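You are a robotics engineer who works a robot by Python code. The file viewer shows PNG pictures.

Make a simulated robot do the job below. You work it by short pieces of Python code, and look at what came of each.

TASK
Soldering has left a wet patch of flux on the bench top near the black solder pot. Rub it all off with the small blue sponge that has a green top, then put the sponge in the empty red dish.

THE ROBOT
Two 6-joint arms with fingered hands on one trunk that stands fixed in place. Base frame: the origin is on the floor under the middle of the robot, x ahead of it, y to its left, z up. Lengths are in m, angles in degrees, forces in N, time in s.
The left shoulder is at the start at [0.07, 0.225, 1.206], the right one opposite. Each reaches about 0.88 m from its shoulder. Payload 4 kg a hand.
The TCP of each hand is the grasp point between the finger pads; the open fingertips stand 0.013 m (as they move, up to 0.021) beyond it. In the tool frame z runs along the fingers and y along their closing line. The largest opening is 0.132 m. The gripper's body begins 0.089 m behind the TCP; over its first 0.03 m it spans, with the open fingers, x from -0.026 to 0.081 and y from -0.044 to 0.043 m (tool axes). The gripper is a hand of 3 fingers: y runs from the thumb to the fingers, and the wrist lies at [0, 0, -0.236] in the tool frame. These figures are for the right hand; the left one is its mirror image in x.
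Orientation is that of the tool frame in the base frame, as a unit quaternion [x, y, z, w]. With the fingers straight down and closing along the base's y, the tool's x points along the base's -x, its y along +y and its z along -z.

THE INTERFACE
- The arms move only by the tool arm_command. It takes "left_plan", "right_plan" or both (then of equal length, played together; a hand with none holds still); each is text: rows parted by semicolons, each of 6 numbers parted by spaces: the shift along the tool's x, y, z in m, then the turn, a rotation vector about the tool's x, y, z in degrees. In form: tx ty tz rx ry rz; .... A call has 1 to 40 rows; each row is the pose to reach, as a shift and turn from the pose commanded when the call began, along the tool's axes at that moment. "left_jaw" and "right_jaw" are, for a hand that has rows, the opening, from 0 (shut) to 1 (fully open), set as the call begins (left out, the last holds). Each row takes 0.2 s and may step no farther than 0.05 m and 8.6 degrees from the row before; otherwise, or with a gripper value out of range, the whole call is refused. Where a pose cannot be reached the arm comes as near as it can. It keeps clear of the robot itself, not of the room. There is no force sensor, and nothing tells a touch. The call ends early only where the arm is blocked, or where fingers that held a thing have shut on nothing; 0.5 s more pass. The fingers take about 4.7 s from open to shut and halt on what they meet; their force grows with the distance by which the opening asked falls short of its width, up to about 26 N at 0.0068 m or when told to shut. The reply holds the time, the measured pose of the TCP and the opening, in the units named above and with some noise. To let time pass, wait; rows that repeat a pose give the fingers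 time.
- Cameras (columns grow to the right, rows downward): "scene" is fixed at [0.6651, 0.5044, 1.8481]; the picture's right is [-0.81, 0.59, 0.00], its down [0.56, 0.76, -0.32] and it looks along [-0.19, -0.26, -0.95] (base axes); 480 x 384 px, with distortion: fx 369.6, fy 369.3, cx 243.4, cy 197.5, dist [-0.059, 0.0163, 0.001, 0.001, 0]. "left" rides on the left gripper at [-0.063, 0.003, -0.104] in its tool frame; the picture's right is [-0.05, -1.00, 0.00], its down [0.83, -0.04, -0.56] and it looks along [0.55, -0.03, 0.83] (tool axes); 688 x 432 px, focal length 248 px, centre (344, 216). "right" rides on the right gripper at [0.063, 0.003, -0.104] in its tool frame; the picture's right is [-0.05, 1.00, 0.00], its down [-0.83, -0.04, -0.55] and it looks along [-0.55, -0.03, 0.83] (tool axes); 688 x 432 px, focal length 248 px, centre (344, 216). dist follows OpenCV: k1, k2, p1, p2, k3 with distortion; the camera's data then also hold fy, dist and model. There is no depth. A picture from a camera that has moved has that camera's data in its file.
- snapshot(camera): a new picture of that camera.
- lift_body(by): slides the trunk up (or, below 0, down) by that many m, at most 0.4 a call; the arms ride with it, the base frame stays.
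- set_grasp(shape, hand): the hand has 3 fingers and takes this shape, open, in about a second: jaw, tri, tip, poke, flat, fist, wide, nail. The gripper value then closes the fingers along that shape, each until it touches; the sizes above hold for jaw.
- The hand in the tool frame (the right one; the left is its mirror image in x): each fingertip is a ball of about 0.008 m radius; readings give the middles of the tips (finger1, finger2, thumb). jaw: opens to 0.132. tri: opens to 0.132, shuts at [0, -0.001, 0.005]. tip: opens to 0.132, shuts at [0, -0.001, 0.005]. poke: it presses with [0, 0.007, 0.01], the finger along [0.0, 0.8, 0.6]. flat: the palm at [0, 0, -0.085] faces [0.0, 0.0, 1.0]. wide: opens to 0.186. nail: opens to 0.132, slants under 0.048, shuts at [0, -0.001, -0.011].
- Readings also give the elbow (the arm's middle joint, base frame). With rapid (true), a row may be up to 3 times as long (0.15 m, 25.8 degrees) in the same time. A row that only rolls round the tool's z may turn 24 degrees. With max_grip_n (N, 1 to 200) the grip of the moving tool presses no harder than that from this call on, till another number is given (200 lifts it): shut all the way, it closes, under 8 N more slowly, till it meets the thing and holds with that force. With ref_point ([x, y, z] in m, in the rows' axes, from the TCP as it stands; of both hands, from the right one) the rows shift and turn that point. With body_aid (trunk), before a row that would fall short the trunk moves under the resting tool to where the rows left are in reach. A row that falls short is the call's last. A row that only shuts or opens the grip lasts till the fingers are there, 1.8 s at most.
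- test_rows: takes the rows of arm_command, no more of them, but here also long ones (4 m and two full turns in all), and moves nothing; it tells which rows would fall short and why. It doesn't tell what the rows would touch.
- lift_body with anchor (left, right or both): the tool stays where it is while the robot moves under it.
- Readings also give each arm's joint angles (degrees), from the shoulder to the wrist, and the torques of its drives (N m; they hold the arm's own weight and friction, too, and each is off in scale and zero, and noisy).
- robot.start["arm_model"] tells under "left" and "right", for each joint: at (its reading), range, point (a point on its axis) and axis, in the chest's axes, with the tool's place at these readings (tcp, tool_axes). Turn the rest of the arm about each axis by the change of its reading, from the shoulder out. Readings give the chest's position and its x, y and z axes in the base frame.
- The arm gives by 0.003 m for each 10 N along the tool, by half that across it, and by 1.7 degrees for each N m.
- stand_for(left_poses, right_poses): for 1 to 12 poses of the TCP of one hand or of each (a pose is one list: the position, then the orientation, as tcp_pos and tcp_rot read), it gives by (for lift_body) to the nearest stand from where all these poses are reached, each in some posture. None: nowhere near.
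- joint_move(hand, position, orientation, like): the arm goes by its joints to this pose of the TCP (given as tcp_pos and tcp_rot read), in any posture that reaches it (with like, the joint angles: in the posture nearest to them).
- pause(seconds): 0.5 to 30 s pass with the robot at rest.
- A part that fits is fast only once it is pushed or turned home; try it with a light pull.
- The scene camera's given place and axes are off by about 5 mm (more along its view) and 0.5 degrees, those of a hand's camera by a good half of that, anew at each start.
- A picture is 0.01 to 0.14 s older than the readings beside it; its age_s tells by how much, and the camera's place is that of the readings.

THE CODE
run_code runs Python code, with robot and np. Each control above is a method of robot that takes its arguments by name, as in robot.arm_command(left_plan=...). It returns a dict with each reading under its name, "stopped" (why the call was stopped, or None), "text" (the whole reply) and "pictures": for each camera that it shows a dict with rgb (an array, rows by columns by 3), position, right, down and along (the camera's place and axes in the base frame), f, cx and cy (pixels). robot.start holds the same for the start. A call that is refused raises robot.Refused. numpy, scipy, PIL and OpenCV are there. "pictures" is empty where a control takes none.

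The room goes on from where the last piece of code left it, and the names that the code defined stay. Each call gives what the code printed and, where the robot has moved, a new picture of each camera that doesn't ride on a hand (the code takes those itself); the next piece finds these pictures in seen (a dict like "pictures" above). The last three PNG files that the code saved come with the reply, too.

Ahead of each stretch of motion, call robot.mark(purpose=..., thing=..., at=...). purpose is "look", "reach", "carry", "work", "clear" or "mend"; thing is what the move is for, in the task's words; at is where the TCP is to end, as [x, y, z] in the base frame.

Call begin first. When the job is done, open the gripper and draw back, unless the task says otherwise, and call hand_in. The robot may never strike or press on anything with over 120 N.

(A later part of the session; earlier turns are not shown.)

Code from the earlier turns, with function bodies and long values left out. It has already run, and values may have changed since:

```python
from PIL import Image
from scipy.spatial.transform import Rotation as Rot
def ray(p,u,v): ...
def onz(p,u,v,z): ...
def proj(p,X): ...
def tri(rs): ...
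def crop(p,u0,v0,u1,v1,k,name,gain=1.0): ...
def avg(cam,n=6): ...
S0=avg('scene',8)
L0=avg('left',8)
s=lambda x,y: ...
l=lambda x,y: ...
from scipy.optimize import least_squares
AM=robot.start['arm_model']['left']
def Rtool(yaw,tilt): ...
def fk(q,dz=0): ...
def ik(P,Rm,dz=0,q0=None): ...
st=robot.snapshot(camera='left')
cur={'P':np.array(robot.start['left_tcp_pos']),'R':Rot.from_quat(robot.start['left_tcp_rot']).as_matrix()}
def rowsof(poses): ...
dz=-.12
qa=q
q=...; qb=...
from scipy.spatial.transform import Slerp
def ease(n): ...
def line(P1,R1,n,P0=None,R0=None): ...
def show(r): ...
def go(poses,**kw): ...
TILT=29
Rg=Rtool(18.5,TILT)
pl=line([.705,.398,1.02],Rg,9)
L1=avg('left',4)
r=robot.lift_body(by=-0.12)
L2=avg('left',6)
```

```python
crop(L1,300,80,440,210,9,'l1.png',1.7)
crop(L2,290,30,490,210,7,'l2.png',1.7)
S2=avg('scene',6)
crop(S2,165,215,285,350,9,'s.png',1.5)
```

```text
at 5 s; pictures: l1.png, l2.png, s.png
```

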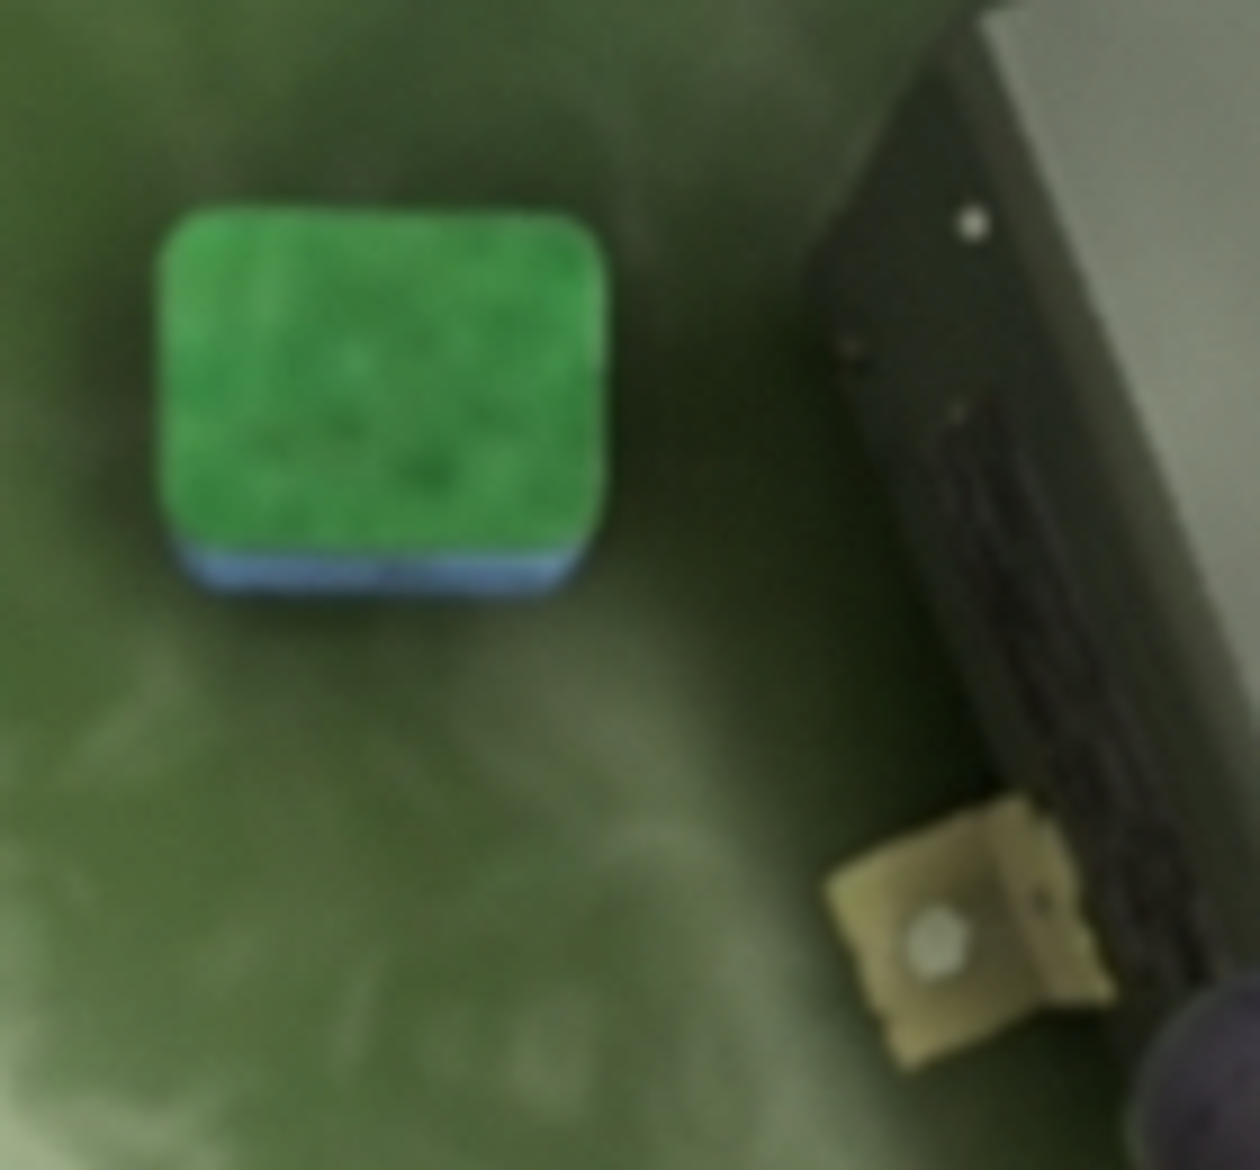

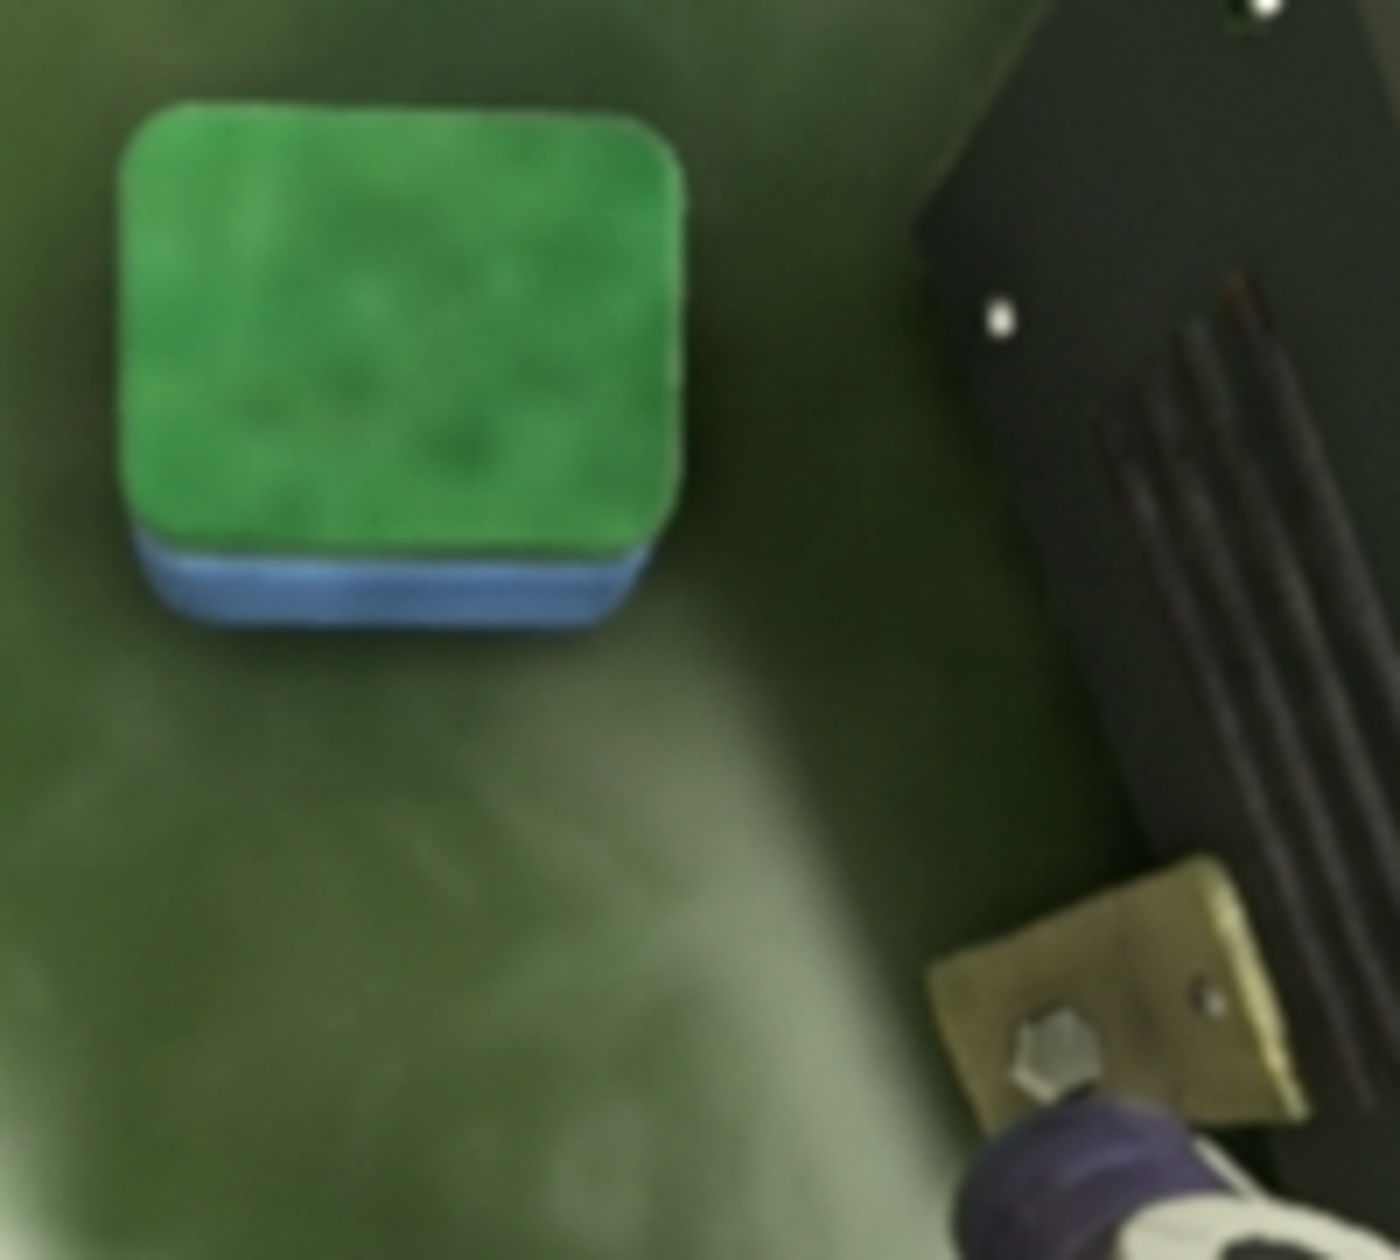

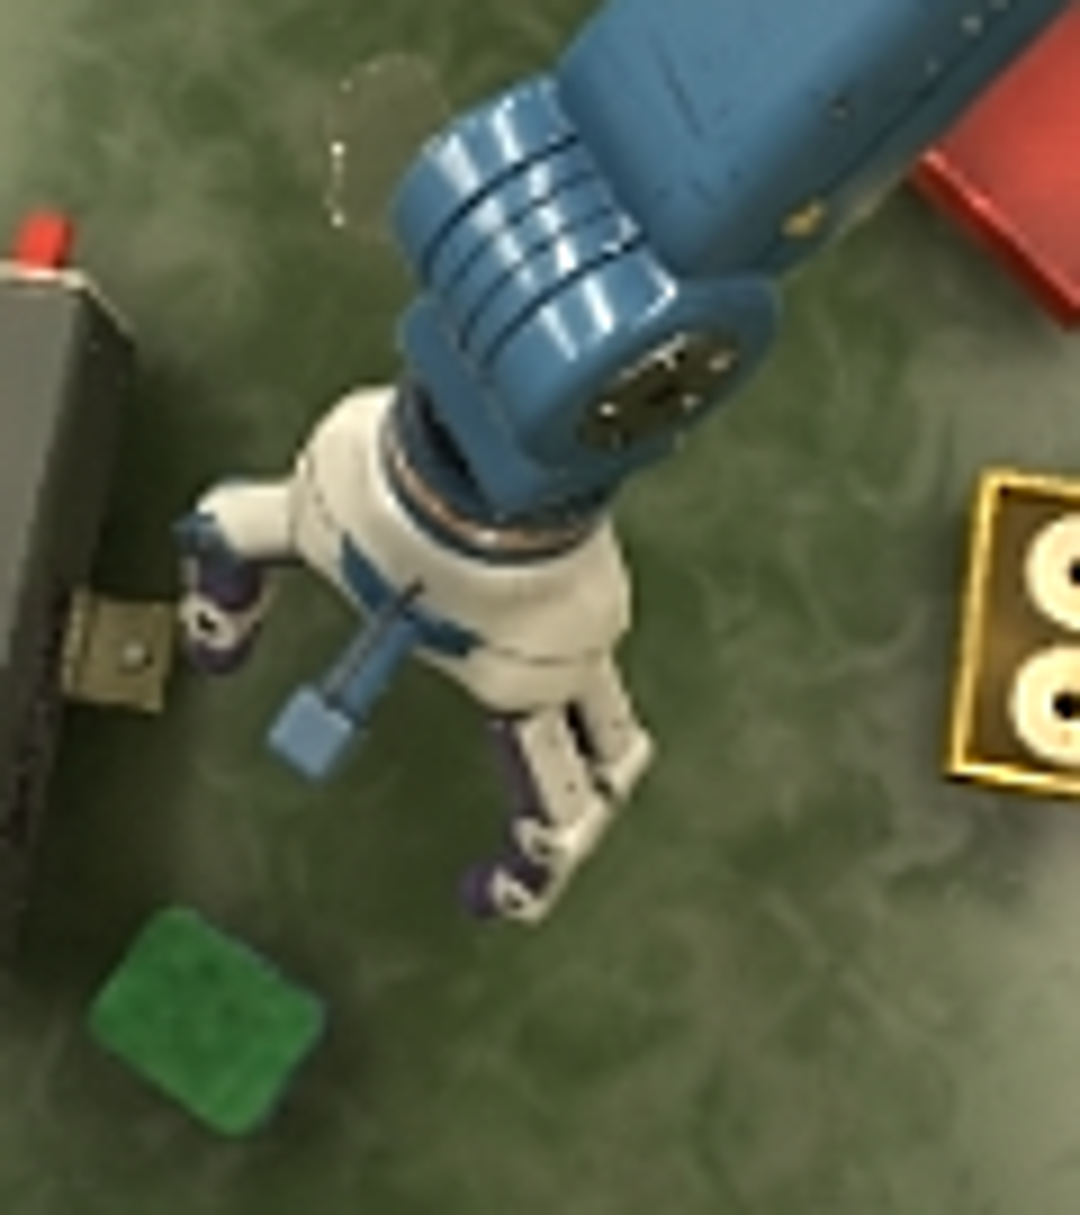

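```python
a1=lambda x,y:(300+x/9,80+y/9); a2=lambda x,y:(290+x/7,30+y/7); a0=lambda x,y:(200+x/5,y/5)
def T(nm,*rs):
    X,e=tri(rs);print(nm,X.round(4),np.round(e,4));return X
T('bolt',ray(L0,*a0(245,38)),ray(L1,*a1(937,943)),ray(L2,*a2(1058,1052)))
T('plate c',ray(L0,*a0(282,157)),ray(L1,*a1(908,1074)))
T('plate c2',ray(L0,*a0(153,12)),ray(L1,*a1(823,882)),ray(L2,*a2(927,970)))
T('patch',ray(L0,*a0(655,808)),ray(L1,830/2,618/2))
T('dishA',ray(L0,*a0(343,1258)),ray(L1,648/2,780/2))
T('dishB',ray(L0,*a0(60,1272)),ray(L1,513/2,755/2))
T('dishAb',ray(L0,*a0(375,1178)),ray(L1,651/2,737/2))
T('dishBb',ray(L0,*a0(108,1195)),ray(L1,530/2,715/2))
T('spot',ray(L1,*a1(428,467)),ray(L2,*a2(462,450)))
T('ctr',ray(L1,*a1(383,378)),ray(L2,*a2(402,328)))
for z in (.82,.825,.83,.835,.84):
    w1=np.linalg.norm(onz(L1,*a1(157,378),z)-onz(L1,*a1(609,385),z));w2=np.linalg.norm(onz(L2,*a2(118,322),z)-onz(L2,*a2(686,335),z))
    print(z,round(w1,4),round(w2,4),onz(L1,*a1(383,378),z).round(4),onz(L2,*a2(402,328),z).round(4),'near top',onz(L2,*a2(402,545),z).round(4),'far',onz(L2,*a2(402,106),z).round(4))
for z in (.795,.8,.805): print('near bottom',onz(L2,*a2(402,631),z).round(4))
d=onz(L2,*a2(200,101),.83)-onz(L2,*a2(610,115),.83);print(np.degrees(np.arctan2(d[1],d[0]))-90)
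# finger joints in tool frame
Pm=np.array(r['left_tcp_pos']);Rm=Rot.from_quat(r['left_tcp_rot']).as_matrix()
def tool_pt(p,u,v,x,Pm,Rm):
    o,d=ray(p,u,v);o=Rm.T@(o-Pm);d=Rm.T@d;return o+d*(x-o[0])/d[0]
for nm,u,v,x in [('f tip',480,345,-.0125),('f dip',385,346,-.022),('f pip',255,443,-.0235),('t tip',888,408,0),('t dip',947,424,-.010),('t pip',1092,537,-.012)]:
    print(nm,tool_pt(L2,u/2,v/2,x,Pm,Rm).round(4))
```

```text
bolt [0.7525 0.3235 0.806 ] [0.0001 0.0007 0.0006]
plate c [0.7333 0.3195 0.804 ] [0.001 0.001]
plate c2 [0.7559 0.3421 0.8026] [0.0002 0.0013 0.0012]
patch [0.5951 0.24   0.7991] [0.0015 0.0015]
dishA [0.4647 0.3293 0.8386] [0. 0.]
dishB [0.4523 0.4169 0.8376] [0.0008 0.0008]
dishAb [0.4644 0.329  0.7987] [0.0003 0.0003]
dishBb [0.4536 0.417  0.8011] [0.0003 0.0003]
spot [0.7827 0.418  0.8318] [0.0001 0.0001]
ctr [0.7904 0.4278 0.8353] [0.0001 0.0001]
0.82 0.063 0.0635 [0.7946 0.4288 0.82  ] [0.7971 0.4297 0.82  ] near top [0.7752 0.4213 0.82  ] far [0.8189 0.4382 0.82  ]
0.825 0.062 0.0619 [0.7932 0.4284 0.825 ] [0.7949 0.4291 0.825 ] near top [0.7735 0.4209 0.825 ] far [0.8162 0.4374 0.825 ]
0.83 0.061 0.0603 [0.7918 0.4281 0.83  ] [0.7927 0.4285 0.83  ] near top [0.7719 0.4205 0.83  ] far [0.8135 0.4366 0.83  ]
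0.835 0.0601 0.0588 [0.7905 0.4277 0.835 ] [0.7905 0.4279 0.835 ] near top [0.7702 0.4201 0.835 ] far [0.8107 0.4358 0.835 ]
0.84 0.0591 0.0572 [0.7891 0.4273 0.84  ] [0.7883 0.4273 0.84  ] near top [0.7686 0.4197 0.84  ] far [0.808  0.4349 0.84  ]
near bottom [0.7736 0.4194 0.795 ]
near bottom [0.7722 0.4191 0.8   ]
near bottom [0.7707 0.4188 0.805 ]
20.250407914752856
f tip [-0.0125  0.0495  0.0075]
f dip [-0.022   0.0578 -0.0155]
f pip [-0.0235  0.0571 -0.0498]
t tip [ 0.     -0.0535  0.0078]
t dip [-0.01   -0.0554 -0.0152]
t pip [-0.012  -0.062  -0.0495]
at 5 s; pictures: none, as the robot has not moved
```

```python
print('pot',onz(L2,*a2(912,225),.80).round(3),onz(L2,1165/2,605/2,.885).round(3),onz(L2,948/2,0,.885).round(3))
Rg=Rtool(20.3,TILT)
pl=line([.791,.426,.823],Rg,8)
t=robot.test_rows(left_plan=rowsof(pl))['text'];print(t)
if 'every row' in t:
    robot.mark(purpose='reach',thing='small blue sponge with a green top',at=[.791,.427,.823])
    r=go(pl,left_jaw=0.58)
    L3=avg('left',4)
    Image.fromarray(L3['rgb']).resize((1376,864),Image.LANCZOS).save('l1.png')
```

```text
pot [0.841 0.378 0.8  ] [0.701 0.247 0.885] [0.829 0.374 0.885]
every row is in reach
left fingertips at the last pose, as now bent (base frame): [[0.785, 0.479, 0.825], [0.765, 0.472, 0.813], [0.81, 0.38, 0.82]]
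stopped None t 6.9
  left_tcp_pos [0.7908, 0.4274, 0.8232]
  left_tcp_rot [-0.17, 0.954, 0.041, 0.245]
  left_width 0.0762
  left_fingertips [[-0.0123, 0.0459, 0.0052], [0.0116, 0.0454, 0.0051], [0.0005, -0.0469, 0.0032]]
  left_joint angles [108.0, 16.6, 0.0, 43.1, -10.5, -34.8, 100.2]
  left_joint torques [22.21, -0.96, -0.79, -5.6, 0.03, 0.31, -0.01]
  chest position [0.021, -0.0003, 1.0862]
  cmd [0.791 0.426 0.823] rot err [-0.36  0.13 -0.17]
at 7 s; pictures: scene, l1.png
```

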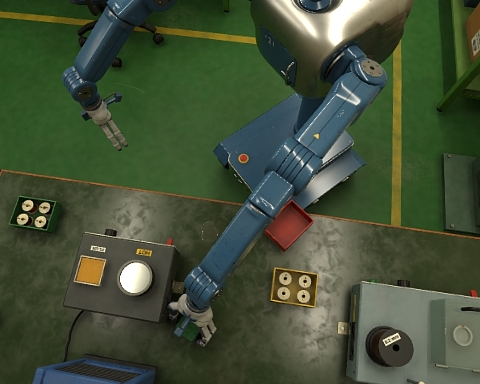

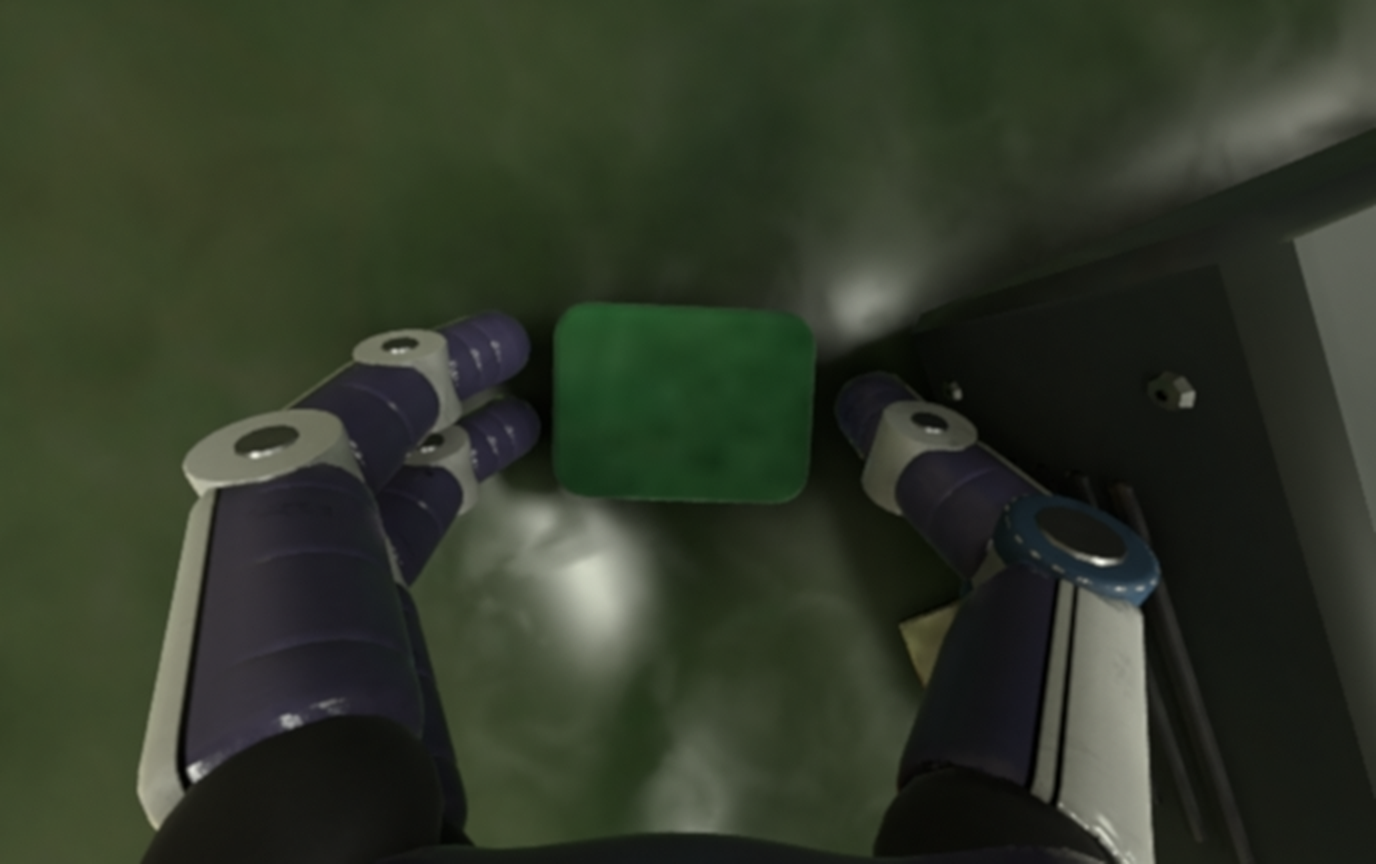

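```python
T('ctr',ray(L1,*a1(383,378)),ray(L2,*a2(402,328)),ray(L3,683/2,404/2))
T('spot',ray(L1,*a1(428,467)),ray(L2,*a2(462,450)),ray(L3,710/2,461/2))
Pm=np.array(r['left_tcp_pos']);Rm=Rot.from_quat(r['left_tcp_rot']).as_matrix()
C=onz(L3,683/2,404/2,.831);print(C)
u=np.array([np.cos(np.radians(20.3)),np.sin(np.radians(20.3)),0]);v=np.array([-u[1],u[0],0])
for f in r['left_fingertips']:
    X=Pm+Rm@f;print(((X-C)@u).round(4),((X-C)@v).round(4),X[2].round(4))
for a in [(553,400),(813,408),(685,306),(682,501)]:
    X=onz(L3,a[0]/2,a[1]/2,.831);print(((X-C)@u).round(4),((X-C)@v).round(4))
```

```text
ctr [0.7921 0.4282 0.8308] [0.0004 0.0003 0.0002]
spot [0.7826 0.4178 0.8324] [0.0003 0.0001 0.0004]
[0.79225746 0.42805742 0.831     ]
0.0118 0.0458 0.8243
-0.0092 0.0453 0.8129
-0.0006 -0.047 0.8204
-0.0003 0.0293
0.0003 -0.0298
0.0218 0.0005
-0.0224 -0.0007
at 7 s; pictures: none, as the robot has not moved
```

```python
r=go([(cur['P'],cur['R'])],left_jaw=0.0)
print(r['text'])
L4=avg('left',4)
Image.fromarray(L4['rgb']).resize((1376,864),Image.LANCZOS).save('l1.png')
```

```text
stopped None t 11.8
  left_tcp_pos [0.7914, 0.4279, 0.8253]
  left_tcp_rot [-0.171, 0.953, 0.041, 0.246]
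  left_width 0.0179
  left_fingertips [[-0.0119, -0.0059, 0.0019], [0.0122, -0.0042, 0.0027], [0.0005, -0.0329, 0.0037]]
  left_joint angles [108.2, 16.6, 0.0, 43.3, -10.5, -34.6, 100.2]
  left_joint torques [20.41, -0.24, -0.91, -4.73, 0.21, 0.07, 0.05]
  chest position [0.0208, -0.0004, 1.0862]
  cmd [0.791 0.426 0.823] rot err [-0.36 -0.01 -0.04]
clock: 11.8
left_tcp_pos: [0.7914, 0.4279, 0.8253]
left_tcp_rot: [-0.171, 0.953, 0.041, 0.246]
left_width: 0.0179
left_shape: jaw
left_fingertips: [[-0.0119, -0.0059, 0.0019], [0.0122, -0.0042, 0.0027], [0.0005, -0.0329, 0.0037]]
left_joint angles: [108.2, 16.6, 0.0, 43.3, -10.5, -34.6, 100.2]
left_joint torques: [20.41, -0.24, -0.91, -4.73, 0.21, 0.07, 0.05]
left_elbow: [0.3733, 0.3157, 1.1574]
right_tcp_pos: [0.6582, -0.2251, 0.8199]
right_tcp_rot: [-0.001, 1.0, 0.0, -0.002]
right_width: 0.1318
right_shape: jaw
right_fingertips: [[0.0123, 0.0743, 0.0054], [-0.0117, 0.0733, 0.0049], [0.0004, -0.0752, 0.0043]]
right_joint angles: [120.8, 0.0, 0.0, 65.9, 0.0, -54.0, -90.0]
right_joint torques: [25.51, -1.51, 2.35, -3.43, -0.1, -0.17, 0.11]
right_elbow: [0.3608, -0.2253, 1.225]
left joints allow a turn about the tool's z of: [270.0, -70.0]
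trunk travel left (down, up): [-0.619, 0.221]
chest position: [0.0208, -0.0004, 1.0862]
chest axes: [[0.9998, 0.0, -0.019], [0.0, 1.0, 0.0001], [0.019, -0.0001, 0.9998]]
at 12 s; pictures: scene, l1.png
```

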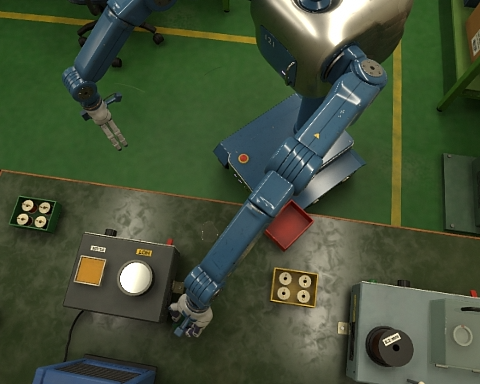

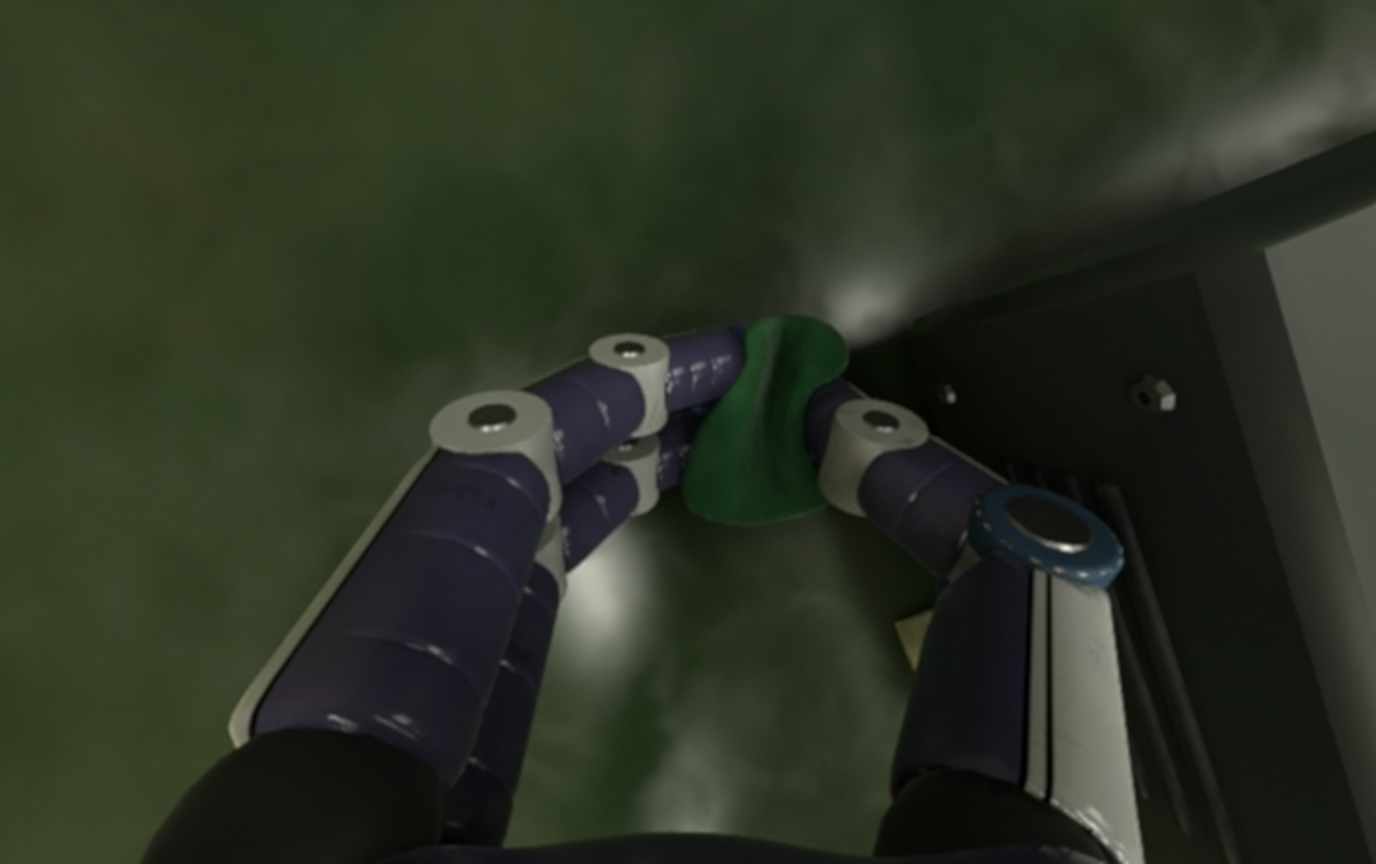

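```python
robot.mark(purpose='mend',thing='small blue sponge with a green top',at=[.791,.427,.823])
r=go([(cur['P'],cur['R'])],left_jaw=0.32)
L5=avg('left',4)
Image.fromarray(L5['rgb']).resize((1376,864),Image.LANCZOS).save('l1.png')
```

```text
stopped None t 13.1
  left_tcp_pos [0.7897, 0.4275, 0.8233]
  left_tcp_rot [-0.169, 0.954, 0.041, 0.245]
  left_width 0.0399
  left_fingertips [[-0.0125, 0.0286, 0.0045], [0.0121, 0.0279, 0.0045], [-0.0002, -0.0232, 0.0039]]
  left_joint angles [108.1, 16.6, 0.0, 43.3, -10.6, -34.6, 100.3]
  left_joint torques [21.12, -1.3, -0.24, -5.85, 0.21, 0.27, 0.1]
  chest position [0.021, -0.0002, 1.0862]
  cmd [0.791 0.426 0.823] rot err [-0.33  0.14 -0.28]
at 13 s; pictures: scene, l1.png
```

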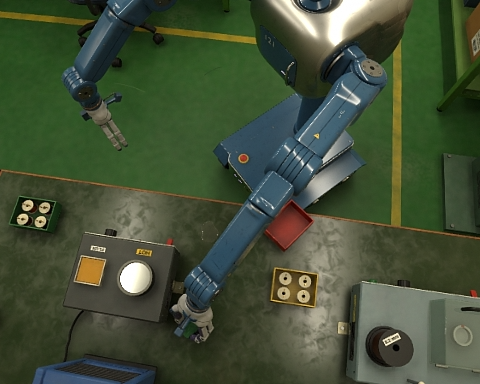

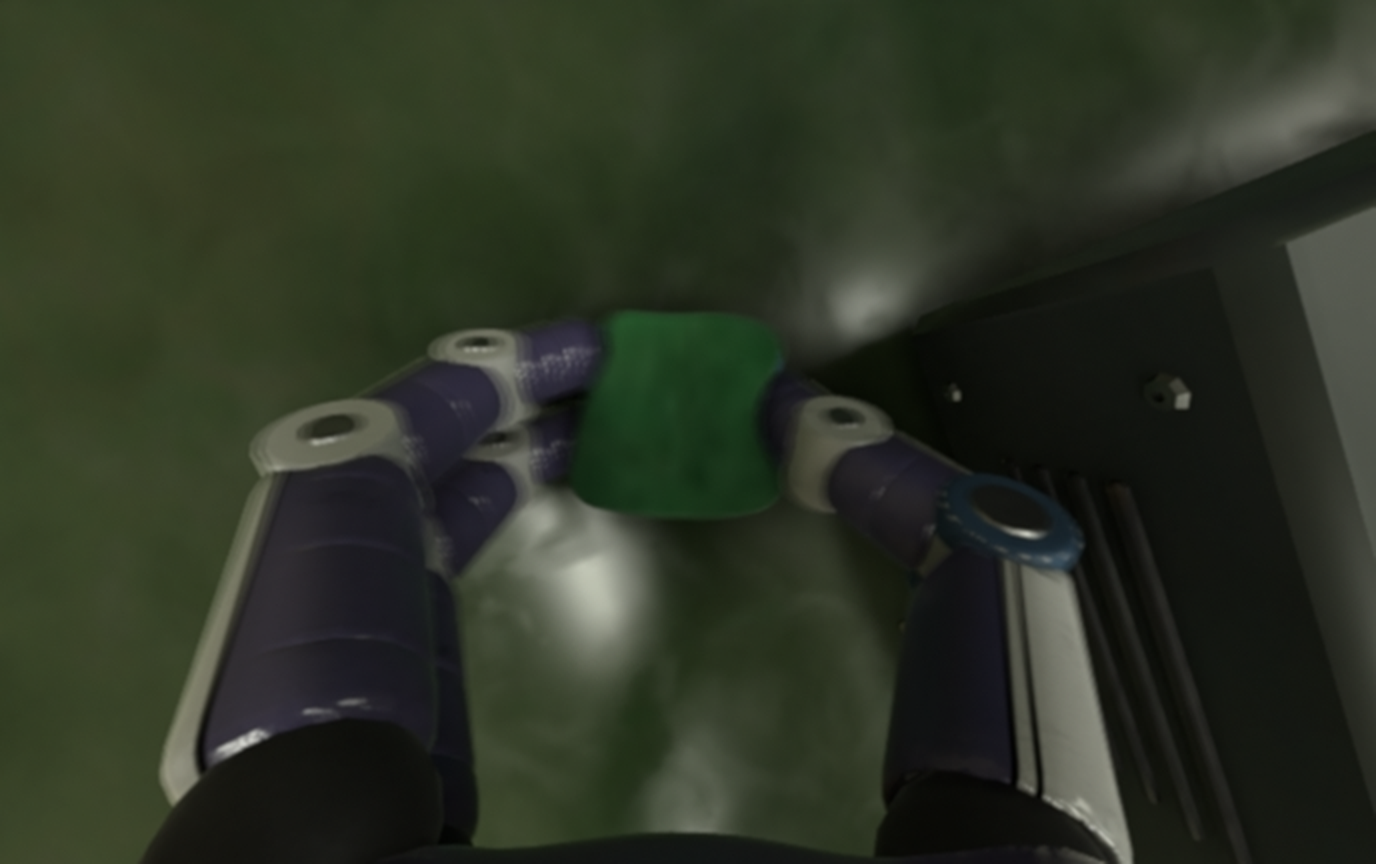

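```python
L5=avg('left',3)
Image.fromarray(L5['rgb']).resize((1376,864),Image.LANCZOS).save('l1.png')
import copy
AM0=copy.deepcopy(robot.start['arm_model']['left'])
data=[([128.9,0,0,66.5,-.1,-61.3,90.1],0,[0.6589,0.2243,1.017],[-0.001,1,0.001,0]),
([136.3,20.7,0,82.3,-34.4,-25.4,117.7],0,[0.7026,0.3986,1.0189],[-0.154,0.956,0.035,0.246]),
([135.9,20.5,0,81.4,-33.5,-25.7,117.0],-.119,[0.7054,0.4006,0.901],[-0.156,0.956,0.037,0.246]),
([108.0,16.6,0,43.1,-10.5,-34.8,100.2],-.119,[0.7923,0.4274,0.8232],[-0.17,0.954,0.041,0.245])]
def setm(x):
    global AM
    AM=copy.deepcopy(AM0)
    for i in (5,6): AM['point'][i]=list(np.array(AM0['point'][i])+[x[0],0,x[1]])
    AM['tcp']=list(np.array(AM0['tcp'])+[x[0]+x[2],0,x[1]+x[3]])
    AM['at'][5]+=x[4]; AM['at'][3]+=x[5]
def res(x):
    setm(x);o=[]
    for q,dz,P,Q in data:
        p_,r_,_=fk(q,dz);o+=list((p_-P)*1000)+list(Rot.from_matrix(r_@Rot.from_quat(Q).as_matrix().T).as_rotvec(degrees=True)*3)
    return np.r_[o,np.array(x)*[20,20,100,100,.3,.3]]
f=least_squares(res,np.zeros(6));print(f.x.round(4),res(f.x).round(1))
for dz in (-.12,-.06,0):
  for nm,P,yaw in [('mid',[.68,.33,.87],15),('pre',[.61,.26,.86],10),('wipe',[.595,.24,.82],0),('wipe',[.595,.24,.82],20),('wipe',[.595,.24,.82],45),('wipe',[.595,.24,.82],60),('dish',[.4065,.3635,.83],98),('dish',[.4065,.3635,.89],98)]:
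    q,e=ik(np.array(P),Rtool(yaw,TILT),dz,[130,0,0,105,60,30,60]);print(nm,yaw,dz,q.round(0),round(e,2))
```

```text
[ 0.0216 -0.0061  0.0033 -0.0018  0.5117 -0.5301] [-0.8  0.8 -0.5 -0.1 -0.2 -0.2 -1.2  0.  -1.4  0.2  0.2  0.1 -0.8 -1.3
 -1.2 -0.3 -0.2 -0.4  1.3  4.3  3.4 -0.7 -0.   0.   0.4 -0.1  0.3 -0.2
  0.2 -0.2]
mid 15 -0.12 [137.  12.   0.  91. 144.  19. -54.] 0.0
pre 10 -0.12 [145.   3.   0. 110. 132.   9. -36.] 0.0
wipe 0 -0.12 [141.   4.  -0. 114.  26.   4.  60.] 0.0
wipe 20 -0.12 [140.  -8.   0. 111. 103.   7.  11.] 0.0
wipe 45 -0.12 [137. -16.  -0. 104. 140.  21.   3.] 0.0
wipe 60 -0.12 [135. -17.  -0.  97. 148.  31.  10.] 0.0
dish 98 -0.12 [147.   7.  -0. 124. 121.  42.  56.] 0.0
dish 98 -0.12 [157.   7.   0. 125. 129.  49.  46.] 0.0
mid 15 -0.06 [130.  12.   0.  90. 134.  14. -43.] 0.0
pre 10 -0.06 [136.   3.   0. 109.  66.   7.  30.] 0.0
wipe 0 -0.06 [131.   4.  -0. 111.   5.  10.  82.] 0.0
wipe 20 -0.06 [131.  -7.  -0. 109.  55.  10.  60.] 0.0
wipe 45 -0.06 [128. -15.  -0. 101. 122.  18.  22.] 0.0
wipe 60 -0.06 [126. -16.   0.  95. 138.  28.  21.] 0.0
dish 98 -0.06 [137.   6.  -0. 122. 113.  37.  66.] 0.0
dish 98 -0.06 [147.   7.   0. 124. 121.  42.  56.] 0.0
mid 15 0 [121.  11.  -0.  87. 118.   9. -26.] 0.0
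pre 10 0 [127.   3.   0. 106.  31.  11.  66.] 0.0
wipe 0 0 [121.   3.   0. 107.   1.  15.  86.] 0.0
wipe 20 0 [121.  -6.   0. 105.  40.  15.  74.] 0.0
wipe 45 0 [119. -14.  -0.  97. 105.  19.  40.] 0.0
wipe 60 0 [117. -15.   0.  90. 127.  27.  32.] 0.0
dish 98 0 [126.   5.  -0. 117. 105.  34.  76.] 0.0
dish 98 0 [137.   6.   0. 122. 113.  37.  66.] 0.0
at 14 s; pictures: l1.png
```

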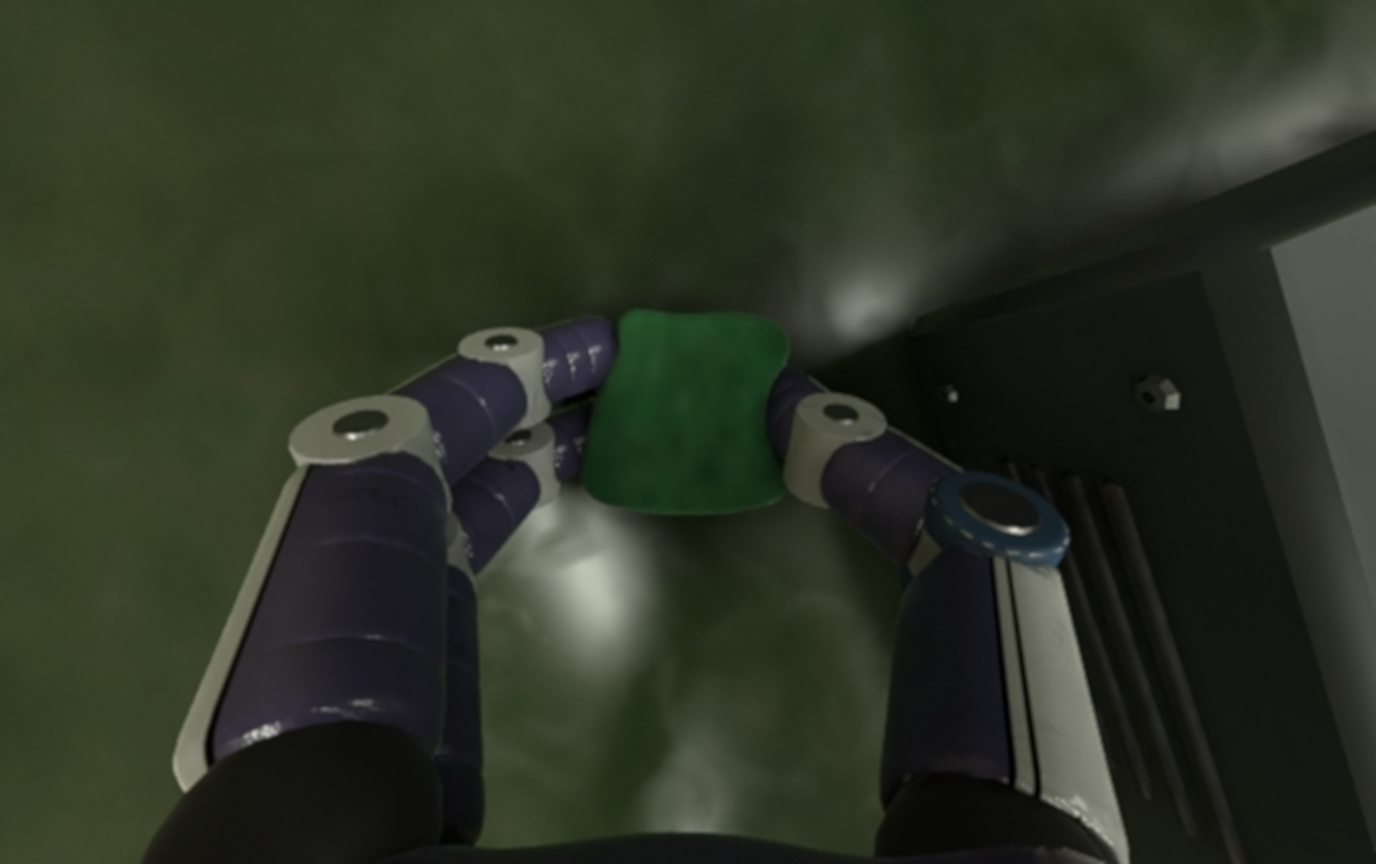

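```python
robot.mark(purpose='carry',thing='small blue sponge with a green top',at=[.58,.285,.835])
r=robot.lift_body(by=0.12);cur['P']=cur['P']+[0,0,.12];show(r)
L6=avg('left',3)
Image.fromarray(L6['rgb']).resize((1376,864),Image.LANCZOS).save('l1.png')
qa=np.array(r['left_joint angles'])
for P,yaw in [([.585,.29,.86],30),([.585,.29,.86],38),([.585,.29,.86],45)]:
    qb,e=ik(np.array(P),Rtool(yaw,TILT),0,[130,0,0,105,60,30,60]);print(qb.round(0))
    for a in np.linspace(0,1,7):
        p_,r_,_=fk(qa+(qb-qa)*a,0);print('  ',p_.round(3),r_[:,2].round(2),r_[:,1].round(2))
```

```text
stopped None t 16.0
  left_tcp_pos [0.7905, 0.4267, 0.9424]
  left_tcp_rot [-0.171, 0.954, 0.041, 0.244]
  left_width 0.0302
  left_fingertips [[-0.0121, 0.0246, 0.0045], [0.0113, 0.0254, 0.0065], [0.0002, -0.0258, 0.0047]]
  left_joint angles [108.8, 16.7, 0.0, 44.5, -11.2, -34.2, 100.8]
  left_joint torques [21.72, -0.67, -0.65, -6.37, 0.19, 0.21, -0.04]
  chest position [0.0241, 0.0009, 1.2048]
  cmd [0.791 0.426 0.943] rot err [-0.41  0.23 -0.05]
[128.   1.   0. 108.  64.  16.  53.]
   [0.791 0.432 0.946] [ 0.45  0.16 -0.88] [-0.35  0.94 -0.01]
   [0.787 0.363 0.927] [ 0.5   0.02 -0.87] [-0.28  0.95 -0.13]
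   [0.772 0.311 0.912] [ 0.53 -0.05 -0.85] [-0.26  0.94 -0.22]
   [0.746 0.278 0.899] [ 0.55 -0.06 -0.83] [-0.28  0.93 -0.25]
   [0.707 0.265 0.884] [ 0.54 -0.01 -0.84] [-0.34  0.91 -0.23]
   [0.654 0.27  0.87 ] [ 0.51  0.1  -0.86] [-0.42  0.9  -0.14]
   [0.585 0.29  0.86 ] [ 0.42  0.24 -0.87] [-0.5   0.87 -0.  ]
[127.  -3.  -0. 106.  82.  17.  46.]
   [0.791 0.432 0.946] [ 0.45  0.16 -0.88] [-0.35  0.94 -0.01]
   [0.792 0.354 0.93 ] [ 0.51  0.   -0.86] [-0.28  0.95 -0.16]
   [0.781 0.297 0.918] [ 0.55 -0.08 -0.83] [-0.27  0.93 -0.26]
   [0.757 0.265 0.906] [ 0.58 -0.07 -0.81] [-0.31  0.9  -0.3 ]
   [0.719 0.255 0.89 ] [ 0.57  0.   -0.82] [-0.39  0.88 -0.27]
   [0.662 0.265 0.872] [ 0.51  0.13 -0.85] [-0.51  0.85 -0.17]
   [0.585 0.29  0.86 ] [ 0.38  0.3  -0.87] [-0.62  0.79 -0.  ]
[126.  -5.   0. 104.  96.  19.  39.]
   [0.791 0.432 0.946] [ 0.45  0.16 -0.88] [-0.35  0.94 -0.01]
   [0.797 0.347 0.933] [ 0.52 -0.01 -0.85] [-0.28  0.94 -0.19]
   [0.79  0.289 0.924] [ 0.58 -0.09 -0.81] [-0.28  0.91 -0.3 ]
   [0.769 0.257 0.913] [ 0.61 -0.08 -0.79] [-0.34  0.88 -0.34]
   [0.731 0.251 0.896] [ 0.59  0.02 -0.81] [-0.45  0.84 -0.31]
   [0.67  0.264 0.875] [ 0.51  0.17 -0.84] [-0.58  0.79 -0.19]
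   [0.585 0.29  0.86 ] [ 0.34  0.34 -0.87] [-0.71  0.71 -0.  ]
at 16 s; pictures: scene, l1.png
```

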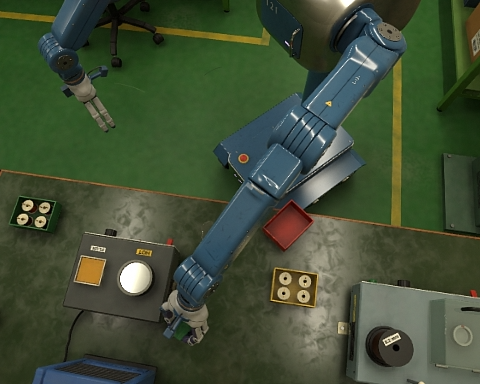

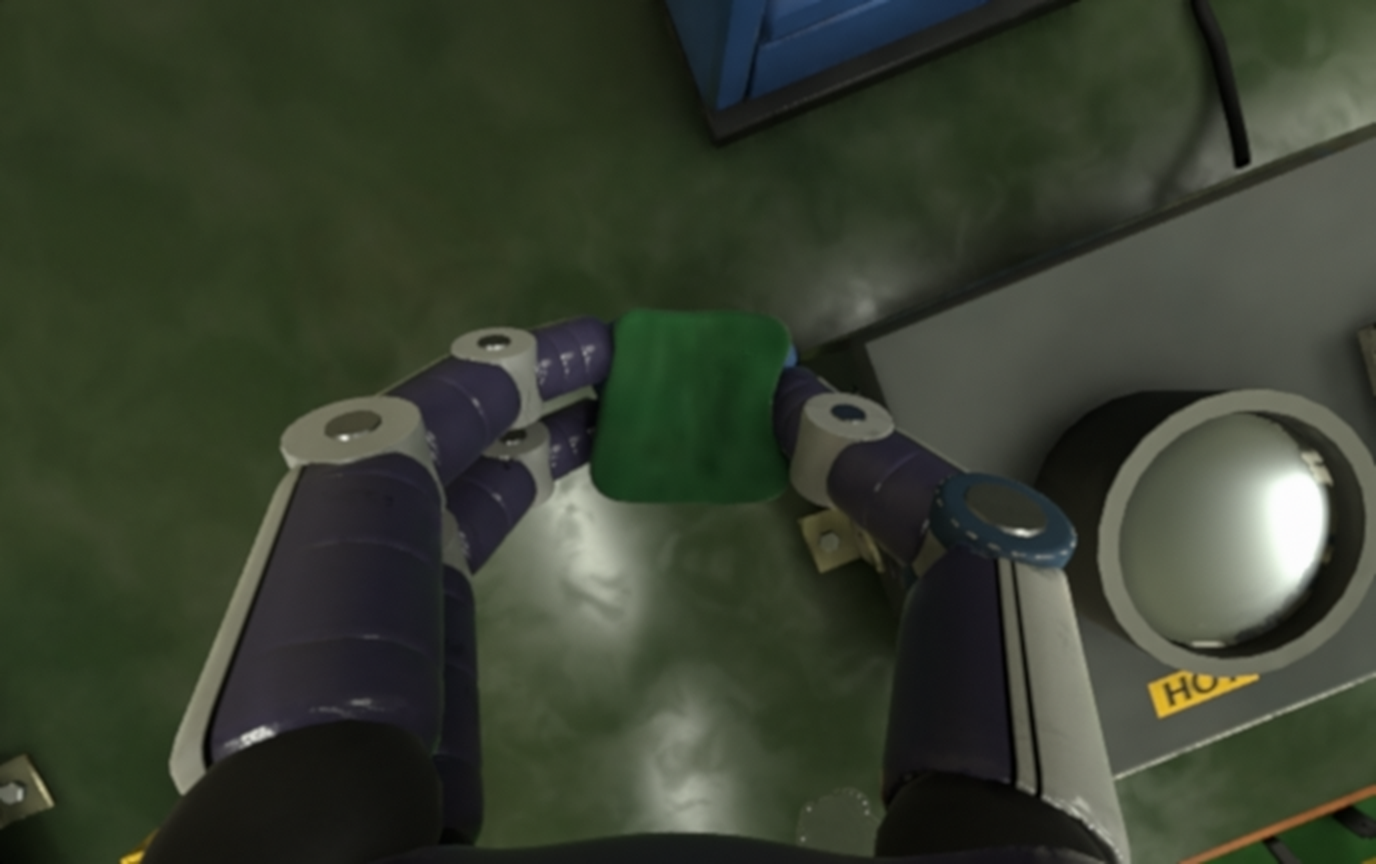

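```python
U=np.array([1,1,0])/2**.5;V=np.array([-1,1,0])/2**.5;Z=np.array([0,0,1.])
PC=np.array([.5955,.240,0])
Rw=Rtool(45,TILT)
Pend=PC+V*.045-U*.022+Z*.836
qb,e=ik(Pend,Rw,0,[130,0,0,105,60,30,60]);print(Pend,qb.round(1))
P0=cur['P'];Pc=np.array([.62,.34,.915])
q=qa.copy();N=18;pl=[]
off=cur['P']-fk(qa)[0]
ts=np.arange(1,N+1)/N
for t_,a in zip(ts,ease(N)):
    P=(1-a)**2*P0+2*a*(1-a)*Pc+a*a*Pend
    b=np.clip((t_-.3)/.7,0,1);b=.5-.5*np.cos(np.pi*b)
    q5=qa[4]+(qb[4]-qa[4])*b
    Rd=Rtool(20.3+(45-20.3)*b,TILT)
    def f(q_):
        p_,r_,_=fk(q_,0);return np.r_[(p_+off*(1-a)-P)*1000,Rot.from_matrix(r_@Rd.T).as_rotvec(degrees=True)*.05,q_[2],(q_[4]-q5)]
    q=least_squares(f,q).x
    Rr=fk(q,0)[1]
    if t_==1:Rr=Rw
    pl.append((P,Rr));print(P.round(3),q.round(1),Rot.from_matrix(Rr@Rd.T).as_rotvec(degrees=True).round(1))
Rd_=Rtool(98,TILT)
ext=line([.4065,.3635,.89],Rd_,12,Pend,Rw)+[(np.array([.4065,.3635,.83]),Rd_)]
print(robot.test_rows(left_plan=rowsof(pl+ext))['text'])
pl_simple=[(P,Rtool(20.3+24.7*a,TILT)) for (P,_),a in zip(pl,ease(N))]
print(robot.test_rows(left_plan=rowsof(pl_simple+ext))['text'])
```

```text
[0.54812385 0.25626346 0.836     ] [125.  -13.7   0.  109.2  83.8  16.9  61.6]
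[0.788 0.425 0.943] [109.5  16.9   0.   45.9 -11.2 -33.6 100.5] [-0.7  0.2 -0.4]
[0.781 0.421 0.941] [111.5  17.3   0.   49.8 -11.2 -31.9 100.2] [-1.5  0.3 -0.7]
[0.769 0.414 0.939] [114.3  18.    0.   55.4 -11.2 -29.5  99.7] [-2.7  0.5 -1.3]
[0.752 0.406 0.936] [117.5  18.9  -0.   62.  -11.2 -26.5  99.1] [-4.1  0.7 -2. ]
[0.733 0.395 0.931] [120.8  19.9   0.   69.  -11.2 -23.2  98.4] [-5.8  0.8 -2.8]
[0.712 0.383 0.926] [123.9  21.2  -0.   76.  -10.7 -19.8  97.1] [-7.7  0.8 -3.8]
[0.689 0.37  0.919] [126.9  23.3   0.   83.4  -7.5 -14.9  93. ] [-10.6  -0.3  -5.5]
[0.667 0.355 0.911] [129.8  26.1  -0.   92.9  -1.6  -4.8  85.6] [-12.5  -4.7  -7.4]
[0.645 0.341 0.902] [131.2  25.7   0.  103.    6.7  10.2  78.9] [-10.1 -10.3  -7.5]
[0.624 0.326 0.893] [130.9  20.3   0.  108.6  16.8  18.2  76.6] [ -6.8 -10.8  -6.1]
[0.606 0.312 0.882] [130.2  12.9   0.  111.1  28.   20.7  75.9] [-4.3 -8.7 -4.5]
[0.59  0.298 0.872] [129.4   5.6  -0.  111.9  39.8  20.4  74.8] [-2.6 -6.1 -3.1]
[0.577 0.286 0.863] [128.3  -0.7   0.  111.8  51.4  19.2  72.6] [-1.5 -3.8 -1.9]
[0.566 0.276 0.854] [127.3  -5.6   0.  111.2  62.   18.1  69.7] [-0.8 -2.2 -1.1]
[0.558 0.267 0.846] [126.4  -9.3  -0.  110.5  71.1  17.4  66.7] [-0.4 -1.2 -0.6]
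[0.553 0.261 0.841] [125.6 -11.8  -0.  109.9  78.   17.1  64. ] [-0.2 -0.5 -0.2]
[0.549 0.258 0.837] [125.1 -13.3  -0.  109.4  82.3  16.9  62.2] [-0.  -0.1 -0.1]
[0.548 0.256 0.836] [125.  -13.7   0.  109.2  83.8  16.9  61.6] [0. 0. 0.]
left hand would fall short: row 9, 10, 11, 12, 13, 14, 15, 16, 17 (row 9: the arm can't take that pose from this posture; short by 0.023 m and 5.0 degrees; another posture of the arm reaches the last pose; with body_aid the robot looks for a place from which the rows are in reach)
left fingertips at the last pose, as now bent (base frame): [[0.381, 0.375, 0.83], [0.383, 0.354, 0.817], [0.432, 0.371, 0.824]]
left hand would fall short: row 9, 10, 11, 12, 13, 14, 15, 16, 17, 18, 19, 20, 21, 22, 23, 24, 25, 26, 27, 28, 29, 30, 31 (row 9: joint 6 at its end (1 is at the shoulder); short by 0.012 m and 1.0 degrees; another posture of the arm reaches the last pose; with body_aid the robot looks for a place from which the rows are in reach)
left fingertips at the last pose, as now bent (base frame): [[0.381, 0.375, 0.83], [0.383, 0.354, 0.817], [0.432, 0.371, 0.824]]
at 16 s; pictures: scene
```

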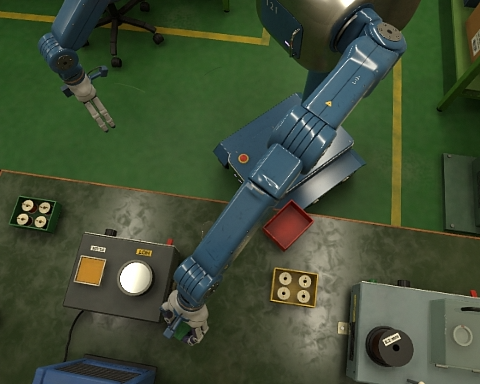

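```python
def potdist(X):
    u_,v_=X@U,X@V
    d=np.array([max(.66-u_,0,u_-.862),max(v_+.322,0),max(X[2]-.89,0)]);return np.linalg.norm(d)
hp=np.array([[0,-.04,.005],[0,-.047,-.015],[0,-.065,-.05],[-.01,-.03,.035],[.03,-.03,.01]])
for P,yaw in [([.575,.285,.85],15),([.575,.285,.85],20),([.575,.285,.85],25)]:
    qb,e=ik(np.array(P),Rtool(yaw,TILT),0,[130,0,0,105,30,30,60]);print(yaw,qb.round(0))
    for a in np.linspace(0,1,9):
        p_,r_,_=fk(qa+(qb-qa)*a,0);print('  ',p_.round(3),r_[:,2].round(2),round(min(potdist(p_+r_@h) for h in hp),3))
for yaw in (15,20):
  for P in ([.57,.285,.82],[.57,.195,.82],[.62,.285,.82],[.62,.195,.82]):
    print(yaw,P,ik(np.array(P),Rtool(yaw,TILT),0,[130,0,0,105,30,30,60])[0].round(0))
```

```text
15 [127.   7.  -0. 112.  30.  17.  67.]
   [0.791 0.432 0.946] [ 0.45  0.16 -0.88] 0.045
   [0.783 0.393 0.927] [ 0.47  0.09 -0.88] 0.014
   [0.769 0.36  0.91 ] [ 0.49  0.03 -0.87] 0.0
   [0.75  0.331 0.895] [ 0.5  -0.   -0.87] 0.0
   [0.725 0.309 0.882] [ 0.51 -0.02 -0.86] 0.0
   [0.695 0.293 0.871] [ 0.51 -0.01 -0.86] 0.0
   [0.66  0.284 0.861] [ 0.5   0.02 -0.86] 0.015
   [0.62  0.281 0.854] [ 0.49  0.06 -0.87] 0.045
   [0.575 0.285 0.85 ] [ 0.47  0.13 -0.87] 0.09
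20 [127.   4.   0. 112.  38.  17.  66.]
   [0.791 0.432 0.946] [ 0.45  0.16 -0.88] 0.045
   [0.785 0.388 0.927] [ 0.48  0.08 -0.88] 0.014
   [0.772 0.351 0.911] [ 0.49  0.02 -0.87] 0.0
   [0.753 0.32  0.896] [ 0.51 -0.02 -0.86] 0.0
   [0.729 0.297 0.884] [ 0.51 -0.03 -0.86] 0.0
   [0.699 0.282 0.872] [ 0.52 -0.01 -0.86] 0.0
   [0.663 0.276 0.862] [ 0.51  0.02 -0.86] 0.006
   [0.622 0.277 0.854] [ 0.49  0.09 -0.87] 0.041
   [0.575 0.285 0.85 ] [ 0.46  0.17 -0.87] 0.089
25 [127.   2.   0. 111.  47.  17.  64.]
   [0.791 0.432 0.946] [ 0.45  0.16 -0.88] 0.045
   [0.786 0.383 0.928] [ 0.48  0.07 -0.87] 0.015
   [0.775 0.342 0.912] [ 0.5   0.   -0.87] 0.001
   [0.757 0.31  0.898] [ 0.51 -0.03 -0.86] 0.0
   [0.733 0.286 0.886] [ 0.52 -0.04 -0.85] 0.0
   [0.703 0.272 0.874] [ 0.52 -0.02 -0.85] 0.0
   [0.667 0.268 0.863] [ 0.51  0.03 -0.86] 0.0
   [0.624 0.272 0.855] [ 0.48  0.11 -0.87] 0.036
   [0.575 0.285 0.85 ] [ 0.44  0.2  -0.87] 0.089
15 [0.57, 0.285, 0.82] [123.   7.  -0. 111.  24.  20.  73.]
15 [0.57, 0.195, 0.82] [123. -15.   0. 110.  22.  16.  97.]
15 [0.62, 0.285, 0.82] [119.   5.   0. 100.  37.  13.  62.]
15 [0.62, 0.195, 0.82] [119. -12.   0.  99.  45.  10.  71.]
20 [0.57, 0.285, 0.82] [122.   4.  -0. 110.  31.  20.  73.]
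20 [0.57, 0.195, 0.82] [123. -17.  -0. 109.  33.  14.  93.]
20 [0.62, 0.285, 0.82] [119.   3.  -0.  99.  48.  13.  57.]
20 [0.62, 0.195, 0.82] [119. -14.  -0.  98.  64.  10.  58.]
at 16 s; pictures: none, as the robot has not moved
```

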